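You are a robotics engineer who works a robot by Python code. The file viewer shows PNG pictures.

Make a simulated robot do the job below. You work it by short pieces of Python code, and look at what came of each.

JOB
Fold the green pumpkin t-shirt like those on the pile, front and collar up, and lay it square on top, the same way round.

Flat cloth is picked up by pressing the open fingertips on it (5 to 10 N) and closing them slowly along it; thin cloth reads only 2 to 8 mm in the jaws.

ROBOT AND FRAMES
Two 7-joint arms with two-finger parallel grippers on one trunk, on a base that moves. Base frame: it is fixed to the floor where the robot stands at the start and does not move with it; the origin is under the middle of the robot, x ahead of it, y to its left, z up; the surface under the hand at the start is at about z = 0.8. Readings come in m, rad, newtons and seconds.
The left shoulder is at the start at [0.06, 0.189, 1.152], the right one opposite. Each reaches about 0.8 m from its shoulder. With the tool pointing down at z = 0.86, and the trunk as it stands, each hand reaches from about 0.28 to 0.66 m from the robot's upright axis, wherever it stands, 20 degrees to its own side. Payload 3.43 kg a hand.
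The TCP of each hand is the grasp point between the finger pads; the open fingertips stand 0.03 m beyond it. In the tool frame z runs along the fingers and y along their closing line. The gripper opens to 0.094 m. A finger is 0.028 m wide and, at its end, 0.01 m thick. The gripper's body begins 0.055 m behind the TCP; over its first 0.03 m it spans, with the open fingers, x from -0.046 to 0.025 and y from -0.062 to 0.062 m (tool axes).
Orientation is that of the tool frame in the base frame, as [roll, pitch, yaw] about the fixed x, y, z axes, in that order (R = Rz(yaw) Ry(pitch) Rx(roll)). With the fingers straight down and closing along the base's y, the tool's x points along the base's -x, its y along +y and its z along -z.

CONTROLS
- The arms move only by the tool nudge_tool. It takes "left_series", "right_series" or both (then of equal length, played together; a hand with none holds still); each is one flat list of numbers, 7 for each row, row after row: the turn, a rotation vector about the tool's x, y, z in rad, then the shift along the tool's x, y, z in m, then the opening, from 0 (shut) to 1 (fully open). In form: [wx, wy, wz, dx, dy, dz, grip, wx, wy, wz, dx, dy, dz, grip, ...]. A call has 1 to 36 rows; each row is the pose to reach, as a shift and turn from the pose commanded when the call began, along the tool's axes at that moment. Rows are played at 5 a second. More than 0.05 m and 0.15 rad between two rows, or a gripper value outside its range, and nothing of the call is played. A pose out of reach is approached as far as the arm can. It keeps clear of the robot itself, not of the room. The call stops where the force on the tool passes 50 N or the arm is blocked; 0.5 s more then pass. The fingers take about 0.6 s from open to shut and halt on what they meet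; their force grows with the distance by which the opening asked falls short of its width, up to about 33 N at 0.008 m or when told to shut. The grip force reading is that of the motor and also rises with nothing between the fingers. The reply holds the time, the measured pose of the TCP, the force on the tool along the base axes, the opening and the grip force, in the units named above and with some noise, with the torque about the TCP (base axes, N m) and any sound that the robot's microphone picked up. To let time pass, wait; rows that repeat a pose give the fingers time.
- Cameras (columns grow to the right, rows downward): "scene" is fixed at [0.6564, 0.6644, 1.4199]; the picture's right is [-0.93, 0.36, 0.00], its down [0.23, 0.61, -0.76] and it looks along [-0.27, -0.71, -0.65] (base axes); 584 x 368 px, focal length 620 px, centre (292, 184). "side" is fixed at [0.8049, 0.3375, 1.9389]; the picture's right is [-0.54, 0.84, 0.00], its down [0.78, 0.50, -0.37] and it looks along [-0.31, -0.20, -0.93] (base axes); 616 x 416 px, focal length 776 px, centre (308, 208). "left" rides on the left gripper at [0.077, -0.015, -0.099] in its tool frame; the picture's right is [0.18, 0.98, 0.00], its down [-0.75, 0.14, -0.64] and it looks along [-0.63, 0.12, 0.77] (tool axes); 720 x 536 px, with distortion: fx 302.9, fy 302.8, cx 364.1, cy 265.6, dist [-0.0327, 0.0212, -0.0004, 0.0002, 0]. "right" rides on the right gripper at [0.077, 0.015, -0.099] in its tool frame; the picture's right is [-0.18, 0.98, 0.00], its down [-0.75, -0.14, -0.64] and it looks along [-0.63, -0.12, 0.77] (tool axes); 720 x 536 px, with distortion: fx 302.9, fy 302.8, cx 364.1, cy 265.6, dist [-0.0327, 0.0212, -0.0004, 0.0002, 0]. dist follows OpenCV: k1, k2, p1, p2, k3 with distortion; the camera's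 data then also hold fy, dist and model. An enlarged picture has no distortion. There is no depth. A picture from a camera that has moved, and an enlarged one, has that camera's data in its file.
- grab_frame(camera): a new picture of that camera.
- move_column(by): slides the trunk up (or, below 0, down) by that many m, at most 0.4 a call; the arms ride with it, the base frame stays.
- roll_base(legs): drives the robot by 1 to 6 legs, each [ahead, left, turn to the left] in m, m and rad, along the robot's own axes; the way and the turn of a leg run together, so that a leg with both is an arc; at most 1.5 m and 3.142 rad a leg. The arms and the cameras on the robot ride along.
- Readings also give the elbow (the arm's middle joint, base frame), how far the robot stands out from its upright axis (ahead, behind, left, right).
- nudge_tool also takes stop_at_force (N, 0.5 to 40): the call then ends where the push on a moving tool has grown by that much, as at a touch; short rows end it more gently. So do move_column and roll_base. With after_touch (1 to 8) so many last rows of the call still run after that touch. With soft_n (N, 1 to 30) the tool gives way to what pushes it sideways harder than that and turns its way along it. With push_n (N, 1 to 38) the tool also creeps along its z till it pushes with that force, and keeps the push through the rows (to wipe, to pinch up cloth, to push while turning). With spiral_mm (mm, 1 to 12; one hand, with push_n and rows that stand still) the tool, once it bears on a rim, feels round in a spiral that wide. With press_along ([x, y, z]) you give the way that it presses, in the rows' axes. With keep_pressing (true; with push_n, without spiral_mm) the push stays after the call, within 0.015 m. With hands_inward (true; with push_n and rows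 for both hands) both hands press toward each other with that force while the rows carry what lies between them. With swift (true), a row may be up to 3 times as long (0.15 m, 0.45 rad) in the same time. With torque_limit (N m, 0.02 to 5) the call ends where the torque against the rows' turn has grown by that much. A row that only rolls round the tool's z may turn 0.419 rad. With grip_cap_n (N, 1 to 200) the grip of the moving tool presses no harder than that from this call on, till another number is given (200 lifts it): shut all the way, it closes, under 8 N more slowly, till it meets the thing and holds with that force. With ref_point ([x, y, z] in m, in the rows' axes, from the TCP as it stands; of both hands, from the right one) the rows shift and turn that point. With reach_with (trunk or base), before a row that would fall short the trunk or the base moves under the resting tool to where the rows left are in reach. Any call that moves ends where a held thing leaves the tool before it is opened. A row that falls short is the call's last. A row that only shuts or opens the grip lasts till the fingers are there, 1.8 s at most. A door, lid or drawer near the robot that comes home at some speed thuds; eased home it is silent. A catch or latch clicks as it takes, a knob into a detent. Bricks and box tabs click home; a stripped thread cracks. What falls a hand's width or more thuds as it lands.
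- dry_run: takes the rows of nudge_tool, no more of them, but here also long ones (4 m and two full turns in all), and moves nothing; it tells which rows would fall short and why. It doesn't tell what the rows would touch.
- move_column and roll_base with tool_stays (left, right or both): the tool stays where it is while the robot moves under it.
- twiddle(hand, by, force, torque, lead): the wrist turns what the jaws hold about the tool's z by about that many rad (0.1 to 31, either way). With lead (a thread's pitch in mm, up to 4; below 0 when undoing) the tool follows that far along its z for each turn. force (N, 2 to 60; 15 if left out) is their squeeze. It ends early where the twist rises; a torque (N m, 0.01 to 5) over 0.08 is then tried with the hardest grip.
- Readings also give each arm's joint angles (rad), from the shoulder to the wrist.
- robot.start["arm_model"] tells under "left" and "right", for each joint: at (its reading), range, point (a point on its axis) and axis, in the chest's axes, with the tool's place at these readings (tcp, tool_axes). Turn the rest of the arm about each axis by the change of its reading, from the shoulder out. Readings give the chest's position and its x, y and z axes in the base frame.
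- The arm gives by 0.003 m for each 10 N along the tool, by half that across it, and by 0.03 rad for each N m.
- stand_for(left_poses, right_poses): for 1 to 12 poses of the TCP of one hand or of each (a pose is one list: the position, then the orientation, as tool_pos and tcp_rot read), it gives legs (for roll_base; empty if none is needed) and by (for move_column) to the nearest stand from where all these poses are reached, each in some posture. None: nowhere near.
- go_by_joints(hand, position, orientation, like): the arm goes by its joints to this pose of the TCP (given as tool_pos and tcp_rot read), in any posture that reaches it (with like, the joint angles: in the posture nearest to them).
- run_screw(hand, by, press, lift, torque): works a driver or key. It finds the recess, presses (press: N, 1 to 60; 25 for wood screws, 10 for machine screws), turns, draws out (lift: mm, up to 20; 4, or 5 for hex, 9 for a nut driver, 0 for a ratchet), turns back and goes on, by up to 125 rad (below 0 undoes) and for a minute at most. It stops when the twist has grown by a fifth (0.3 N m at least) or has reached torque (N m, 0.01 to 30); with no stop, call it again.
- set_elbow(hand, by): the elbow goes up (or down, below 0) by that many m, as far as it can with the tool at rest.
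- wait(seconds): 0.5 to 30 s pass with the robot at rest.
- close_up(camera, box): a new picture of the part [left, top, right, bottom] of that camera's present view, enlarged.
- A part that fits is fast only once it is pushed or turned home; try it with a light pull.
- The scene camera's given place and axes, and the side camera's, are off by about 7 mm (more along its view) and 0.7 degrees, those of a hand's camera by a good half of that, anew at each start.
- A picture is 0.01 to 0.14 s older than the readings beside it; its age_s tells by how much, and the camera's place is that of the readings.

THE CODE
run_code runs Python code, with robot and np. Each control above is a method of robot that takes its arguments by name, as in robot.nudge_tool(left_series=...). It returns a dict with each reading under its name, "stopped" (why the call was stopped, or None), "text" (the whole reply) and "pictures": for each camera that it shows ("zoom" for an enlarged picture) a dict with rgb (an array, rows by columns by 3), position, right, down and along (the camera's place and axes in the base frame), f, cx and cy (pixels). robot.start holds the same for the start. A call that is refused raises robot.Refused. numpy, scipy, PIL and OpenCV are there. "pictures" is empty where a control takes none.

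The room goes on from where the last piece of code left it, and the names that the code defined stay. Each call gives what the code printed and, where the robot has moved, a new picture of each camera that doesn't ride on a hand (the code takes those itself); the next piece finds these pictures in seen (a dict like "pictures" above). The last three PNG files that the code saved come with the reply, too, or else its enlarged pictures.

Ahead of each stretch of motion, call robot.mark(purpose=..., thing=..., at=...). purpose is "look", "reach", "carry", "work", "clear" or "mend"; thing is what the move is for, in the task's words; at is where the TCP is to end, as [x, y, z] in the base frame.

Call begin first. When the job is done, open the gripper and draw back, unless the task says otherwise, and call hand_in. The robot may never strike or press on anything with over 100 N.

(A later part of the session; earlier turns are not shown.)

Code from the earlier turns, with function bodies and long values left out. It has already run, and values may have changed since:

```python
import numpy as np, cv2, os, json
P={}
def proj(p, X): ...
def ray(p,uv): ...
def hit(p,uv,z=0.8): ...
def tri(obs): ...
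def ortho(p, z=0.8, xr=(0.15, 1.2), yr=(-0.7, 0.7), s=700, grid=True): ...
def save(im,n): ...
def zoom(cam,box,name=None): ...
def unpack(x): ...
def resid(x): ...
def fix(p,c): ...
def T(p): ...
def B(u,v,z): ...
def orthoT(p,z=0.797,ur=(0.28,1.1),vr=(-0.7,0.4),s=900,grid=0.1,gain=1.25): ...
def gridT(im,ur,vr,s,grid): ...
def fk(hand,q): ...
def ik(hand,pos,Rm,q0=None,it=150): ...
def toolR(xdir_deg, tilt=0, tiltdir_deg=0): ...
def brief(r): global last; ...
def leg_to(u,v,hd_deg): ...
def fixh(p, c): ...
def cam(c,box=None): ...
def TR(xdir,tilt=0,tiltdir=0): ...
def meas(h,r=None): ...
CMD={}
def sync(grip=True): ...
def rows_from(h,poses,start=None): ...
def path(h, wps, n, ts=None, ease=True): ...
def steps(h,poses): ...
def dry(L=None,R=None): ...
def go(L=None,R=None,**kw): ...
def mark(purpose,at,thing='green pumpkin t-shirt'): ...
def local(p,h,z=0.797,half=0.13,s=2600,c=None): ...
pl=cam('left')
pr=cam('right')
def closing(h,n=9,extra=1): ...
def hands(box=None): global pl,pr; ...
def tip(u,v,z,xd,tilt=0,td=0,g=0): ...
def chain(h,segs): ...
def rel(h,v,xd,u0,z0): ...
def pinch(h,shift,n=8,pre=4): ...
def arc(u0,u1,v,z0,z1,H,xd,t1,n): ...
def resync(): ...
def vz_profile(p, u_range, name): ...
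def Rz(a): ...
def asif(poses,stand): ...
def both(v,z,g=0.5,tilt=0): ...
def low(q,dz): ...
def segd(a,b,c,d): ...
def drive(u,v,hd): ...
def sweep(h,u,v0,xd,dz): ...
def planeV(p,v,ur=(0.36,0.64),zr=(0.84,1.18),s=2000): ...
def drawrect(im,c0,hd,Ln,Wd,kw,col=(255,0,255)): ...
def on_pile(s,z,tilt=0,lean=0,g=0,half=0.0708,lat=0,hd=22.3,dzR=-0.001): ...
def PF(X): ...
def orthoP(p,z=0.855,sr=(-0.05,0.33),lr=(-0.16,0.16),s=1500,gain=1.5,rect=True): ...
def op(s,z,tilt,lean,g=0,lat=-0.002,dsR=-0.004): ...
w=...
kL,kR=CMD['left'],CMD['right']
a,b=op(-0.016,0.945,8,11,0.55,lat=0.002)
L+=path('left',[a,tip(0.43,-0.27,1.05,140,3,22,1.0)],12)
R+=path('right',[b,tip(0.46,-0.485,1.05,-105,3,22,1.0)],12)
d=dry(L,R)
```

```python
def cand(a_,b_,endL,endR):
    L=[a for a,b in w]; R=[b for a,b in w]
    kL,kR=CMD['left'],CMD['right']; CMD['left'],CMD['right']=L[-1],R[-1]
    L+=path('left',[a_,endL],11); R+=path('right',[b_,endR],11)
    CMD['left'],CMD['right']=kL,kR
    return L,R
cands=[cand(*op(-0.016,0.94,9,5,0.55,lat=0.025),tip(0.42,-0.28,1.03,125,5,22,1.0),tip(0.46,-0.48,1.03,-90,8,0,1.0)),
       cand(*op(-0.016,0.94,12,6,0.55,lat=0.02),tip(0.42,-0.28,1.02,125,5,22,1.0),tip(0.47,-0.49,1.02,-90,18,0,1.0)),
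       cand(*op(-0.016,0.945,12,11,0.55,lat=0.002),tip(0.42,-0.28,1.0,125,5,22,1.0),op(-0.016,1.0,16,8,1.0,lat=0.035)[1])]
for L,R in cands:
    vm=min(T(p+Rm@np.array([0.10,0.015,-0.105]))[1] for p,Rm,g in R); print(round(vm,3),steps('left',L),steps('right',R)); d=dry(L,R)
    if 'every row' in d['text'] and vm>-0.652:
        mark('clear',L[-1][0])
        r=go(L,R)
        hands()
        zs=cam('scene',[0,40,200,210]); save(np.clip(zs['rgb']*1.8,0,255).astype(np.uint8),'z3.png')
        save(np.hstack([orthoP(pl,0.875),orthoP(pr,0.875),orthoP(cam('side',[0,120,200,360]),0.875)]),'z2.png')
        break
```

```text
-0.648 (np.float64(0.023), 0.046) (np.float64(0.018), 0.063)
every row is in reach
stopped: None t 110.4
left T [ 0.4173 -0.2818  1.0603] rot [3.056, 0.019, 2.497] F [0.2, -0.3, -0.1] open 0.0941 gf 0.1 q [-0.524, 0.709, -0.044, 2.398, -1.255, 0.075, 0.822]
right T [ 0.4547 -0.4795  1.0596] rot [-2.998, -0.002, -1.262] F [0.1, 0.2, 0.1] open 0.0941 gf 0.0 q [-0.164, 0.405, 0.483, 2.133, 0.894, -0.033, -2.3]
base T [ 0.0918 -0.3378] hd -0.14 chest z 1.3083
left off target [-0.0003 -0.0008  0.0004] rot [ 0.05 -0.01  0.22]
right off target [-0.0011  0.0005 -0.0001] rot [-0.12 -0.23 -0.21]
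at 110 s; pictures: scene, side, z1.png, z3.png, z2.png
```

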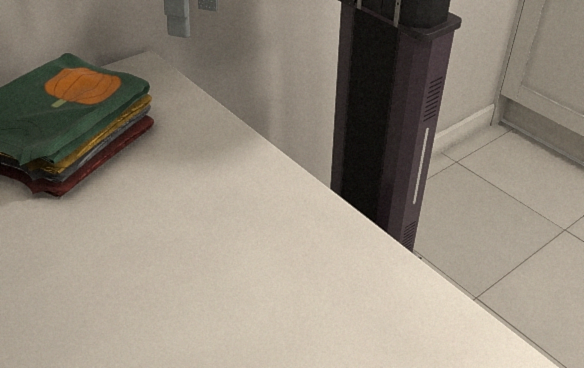

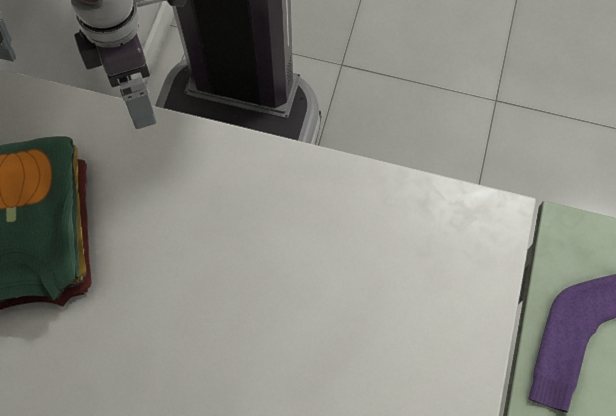

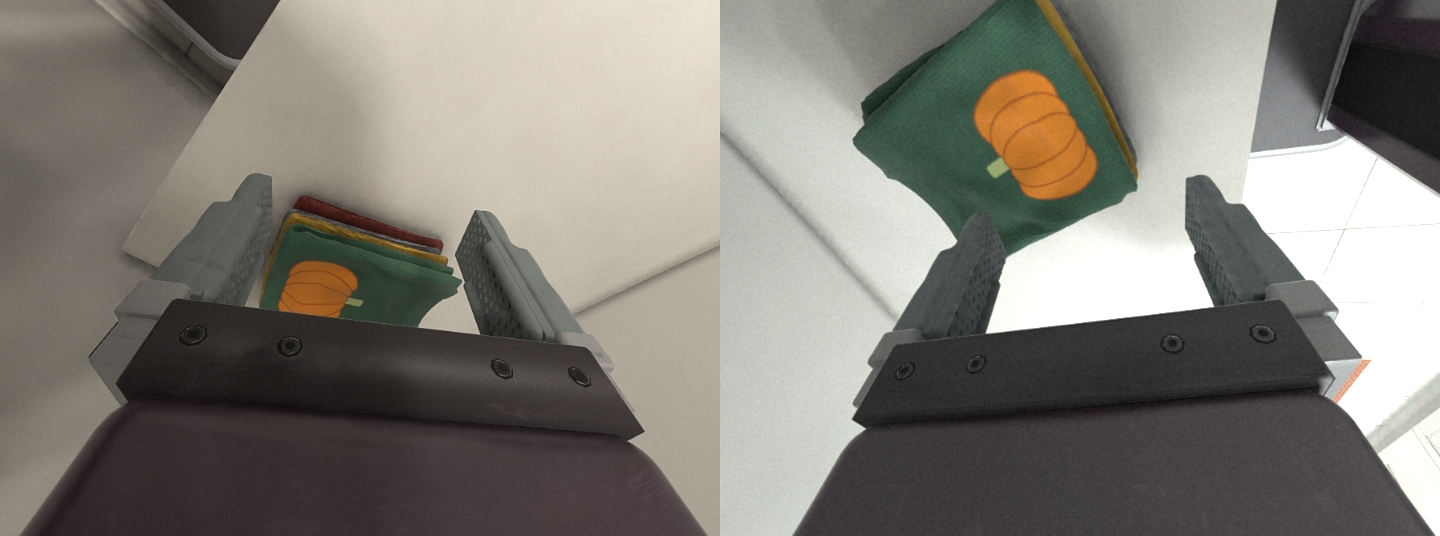

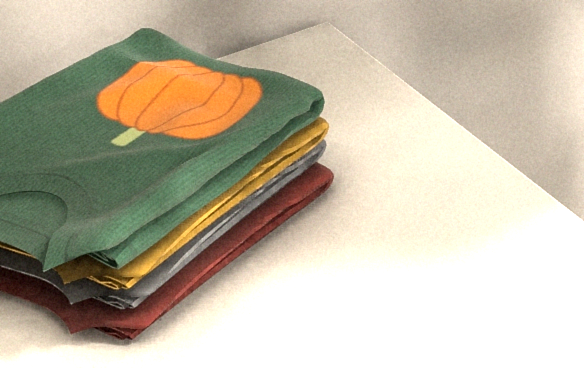

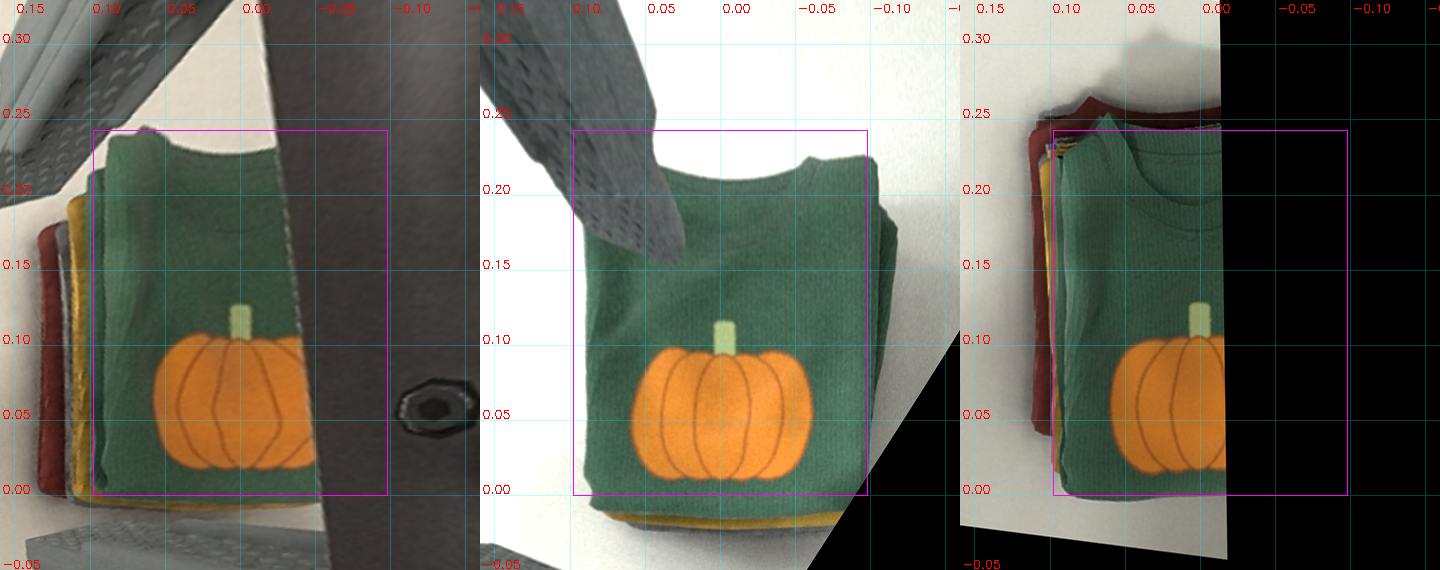

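```python
r=robot.wait(seconds=2); brief(r)
zs=cam('scene',[0,40,200,210]); zd=cam('side',[0,120,200,360]); zr=cam('right',[100,0,450,270]); zl=cam('left',[240,170,480,340])
save(np.clip(np.hstack([zr['rgb'],zl['rgb']])*1.3,0,255).astype(np.uint8),'z1.png')
sc=cam('scene'); sd=cam('side')
a=np.hstack([P['scene']['rgb'][40:220,:200],sc['rgb'][40:220,:200]]); b=np.hstack([P['side']['rgb'][130:320,:200],sd['rgb'][130:320,:200]])
save(np.clip(cv2.resize(np.vstack([a,b]),None,fx=2.6,fy=2.6,interpolation=cv2.INTER_CUBIC)*1.6,0,255).astype(np.uint8),'z2.png')
X,res=tri([(sc,(54,106)),(sd,(11,221))]); print('stem tip',PF(X),np.round(res,4))
X,res=tri([(sc,(19,166)),(sd,(60,298))]); print('green neck point',PF(X),np.round(res,4))
im=orthoP(zr,0.876,rect=False,gain=1.0); 
hsv=cv2.cvtColor(orthoP(zr,0.876,rect=False,gain=1.0),cv2.COLOR_RGB2HSV)
save(np.hstack([orthoP(zr,0.876,gain=1.2),orthoP(zs,0.876),orthoP(zd,0.876)]),'z3.png')
```

```text
stopped: None t 112.4
left T [ 0.4169 -0.2819  1.0604] rot [3.054, 0.019, 2.497] F [0.3, -0.3, -0.2] open 0.0941 gf 0.1 q [-0.525, 0.709, -0.042, 2.396, -1.255, 0.075, 0.824]
right T [ 0.4545 -0.4802  1.0596] rot [-2.997, -0.002, -1.26] F [0.2, 0.4, 0.3] open 0.0941 gf 0.1 q [-0.162, 0.401, 0.485, 2.131, 0.892, -0.033, -2.3]
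base T [ 0.0918 -0.3378] hd -0.14 chest z 1.3083
stem tip [1.271e-01 1.000e-04 8.739e-01] [0.0001 0.0001]
green neck point [0.2562 0.0676 0.8722] [0.004 0.004]
at 112 s; pictures: scene, side, z1.png, z2.png, z3.png
```

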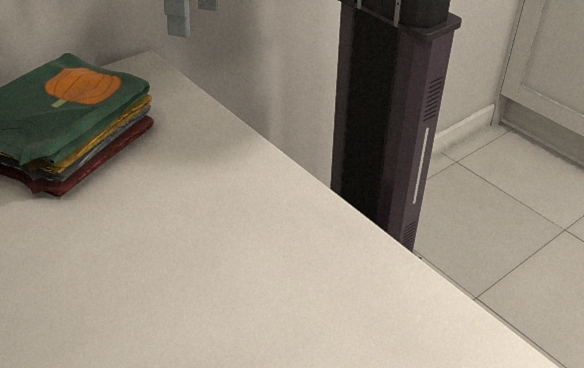

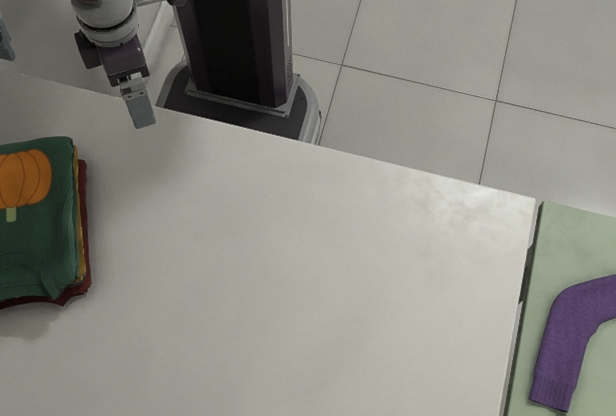

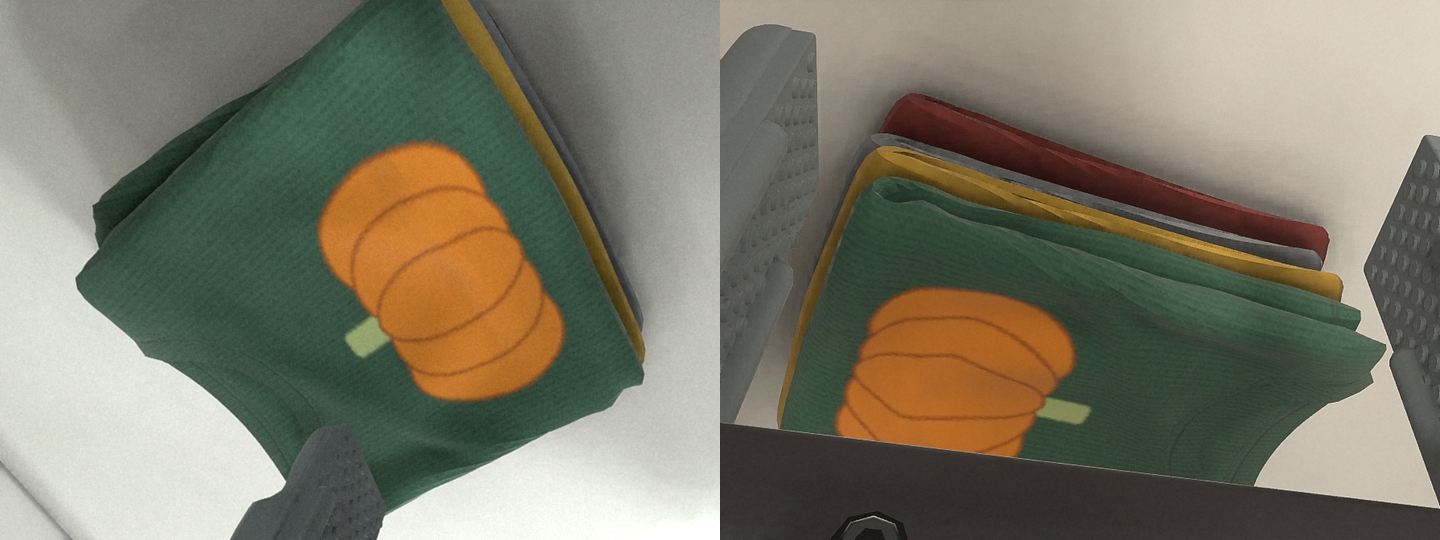

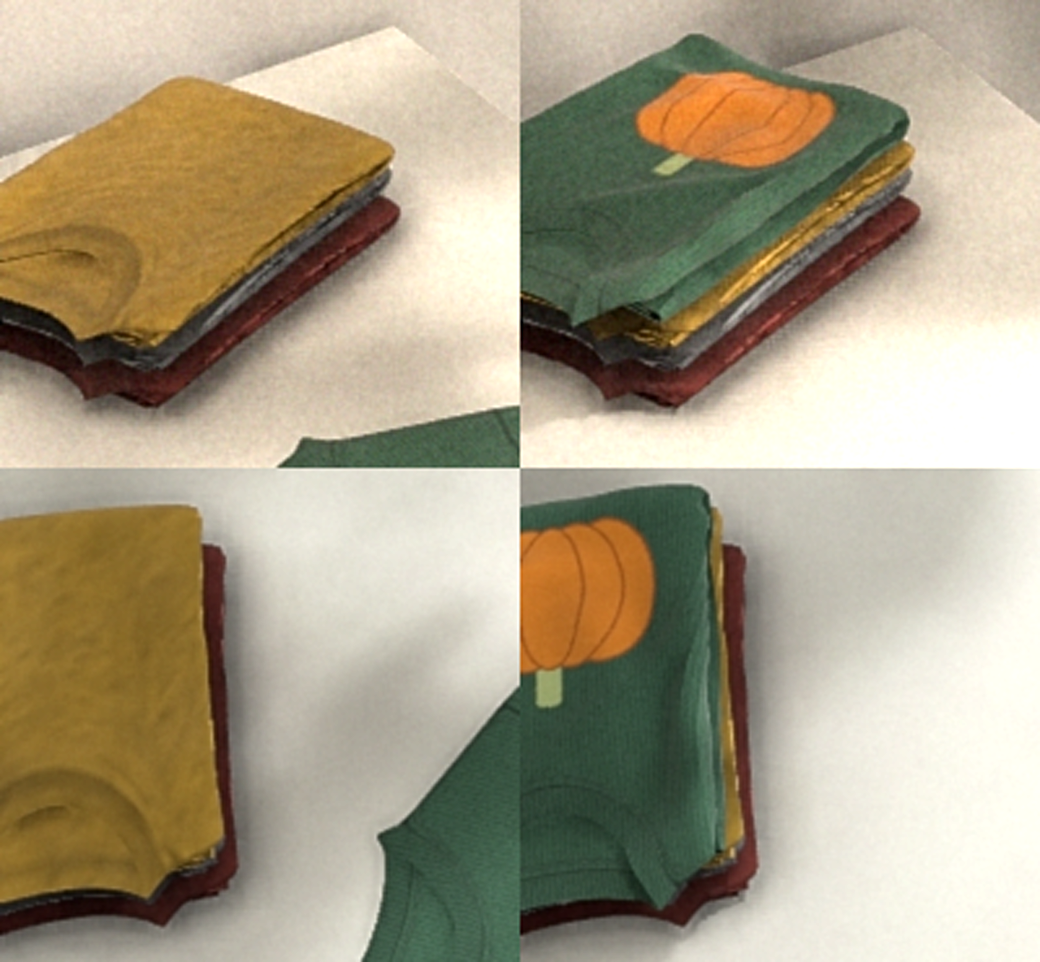

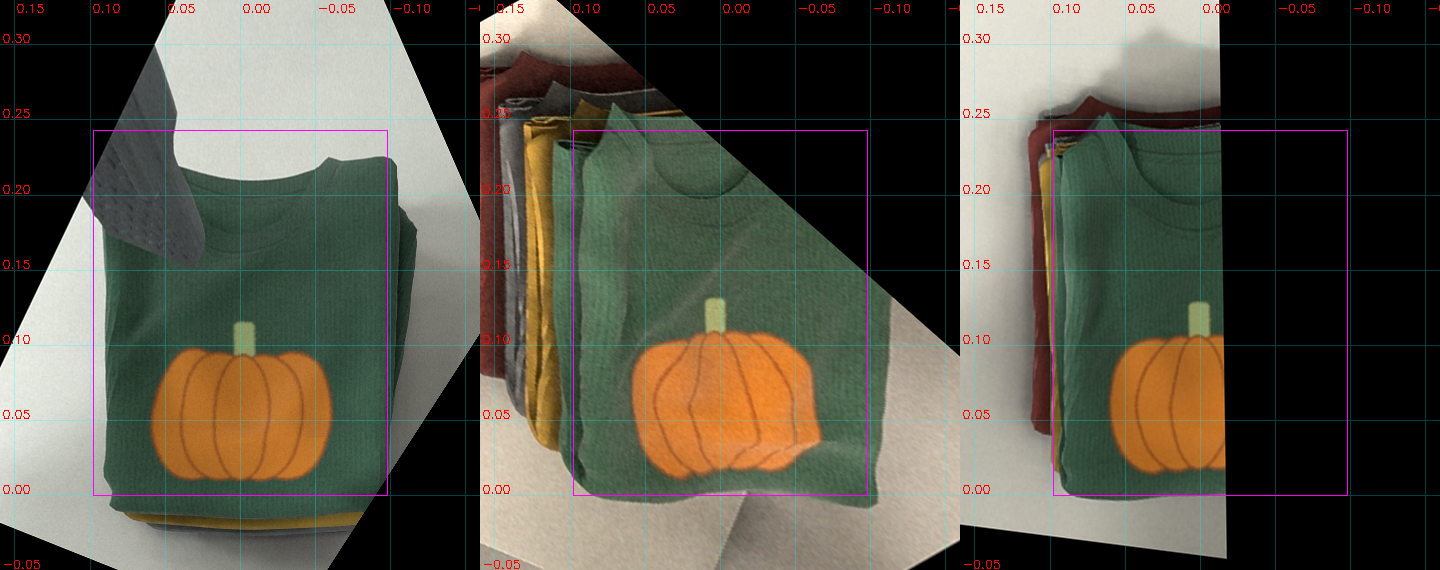

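Request:
hand_in()

```text
Handed in.
```

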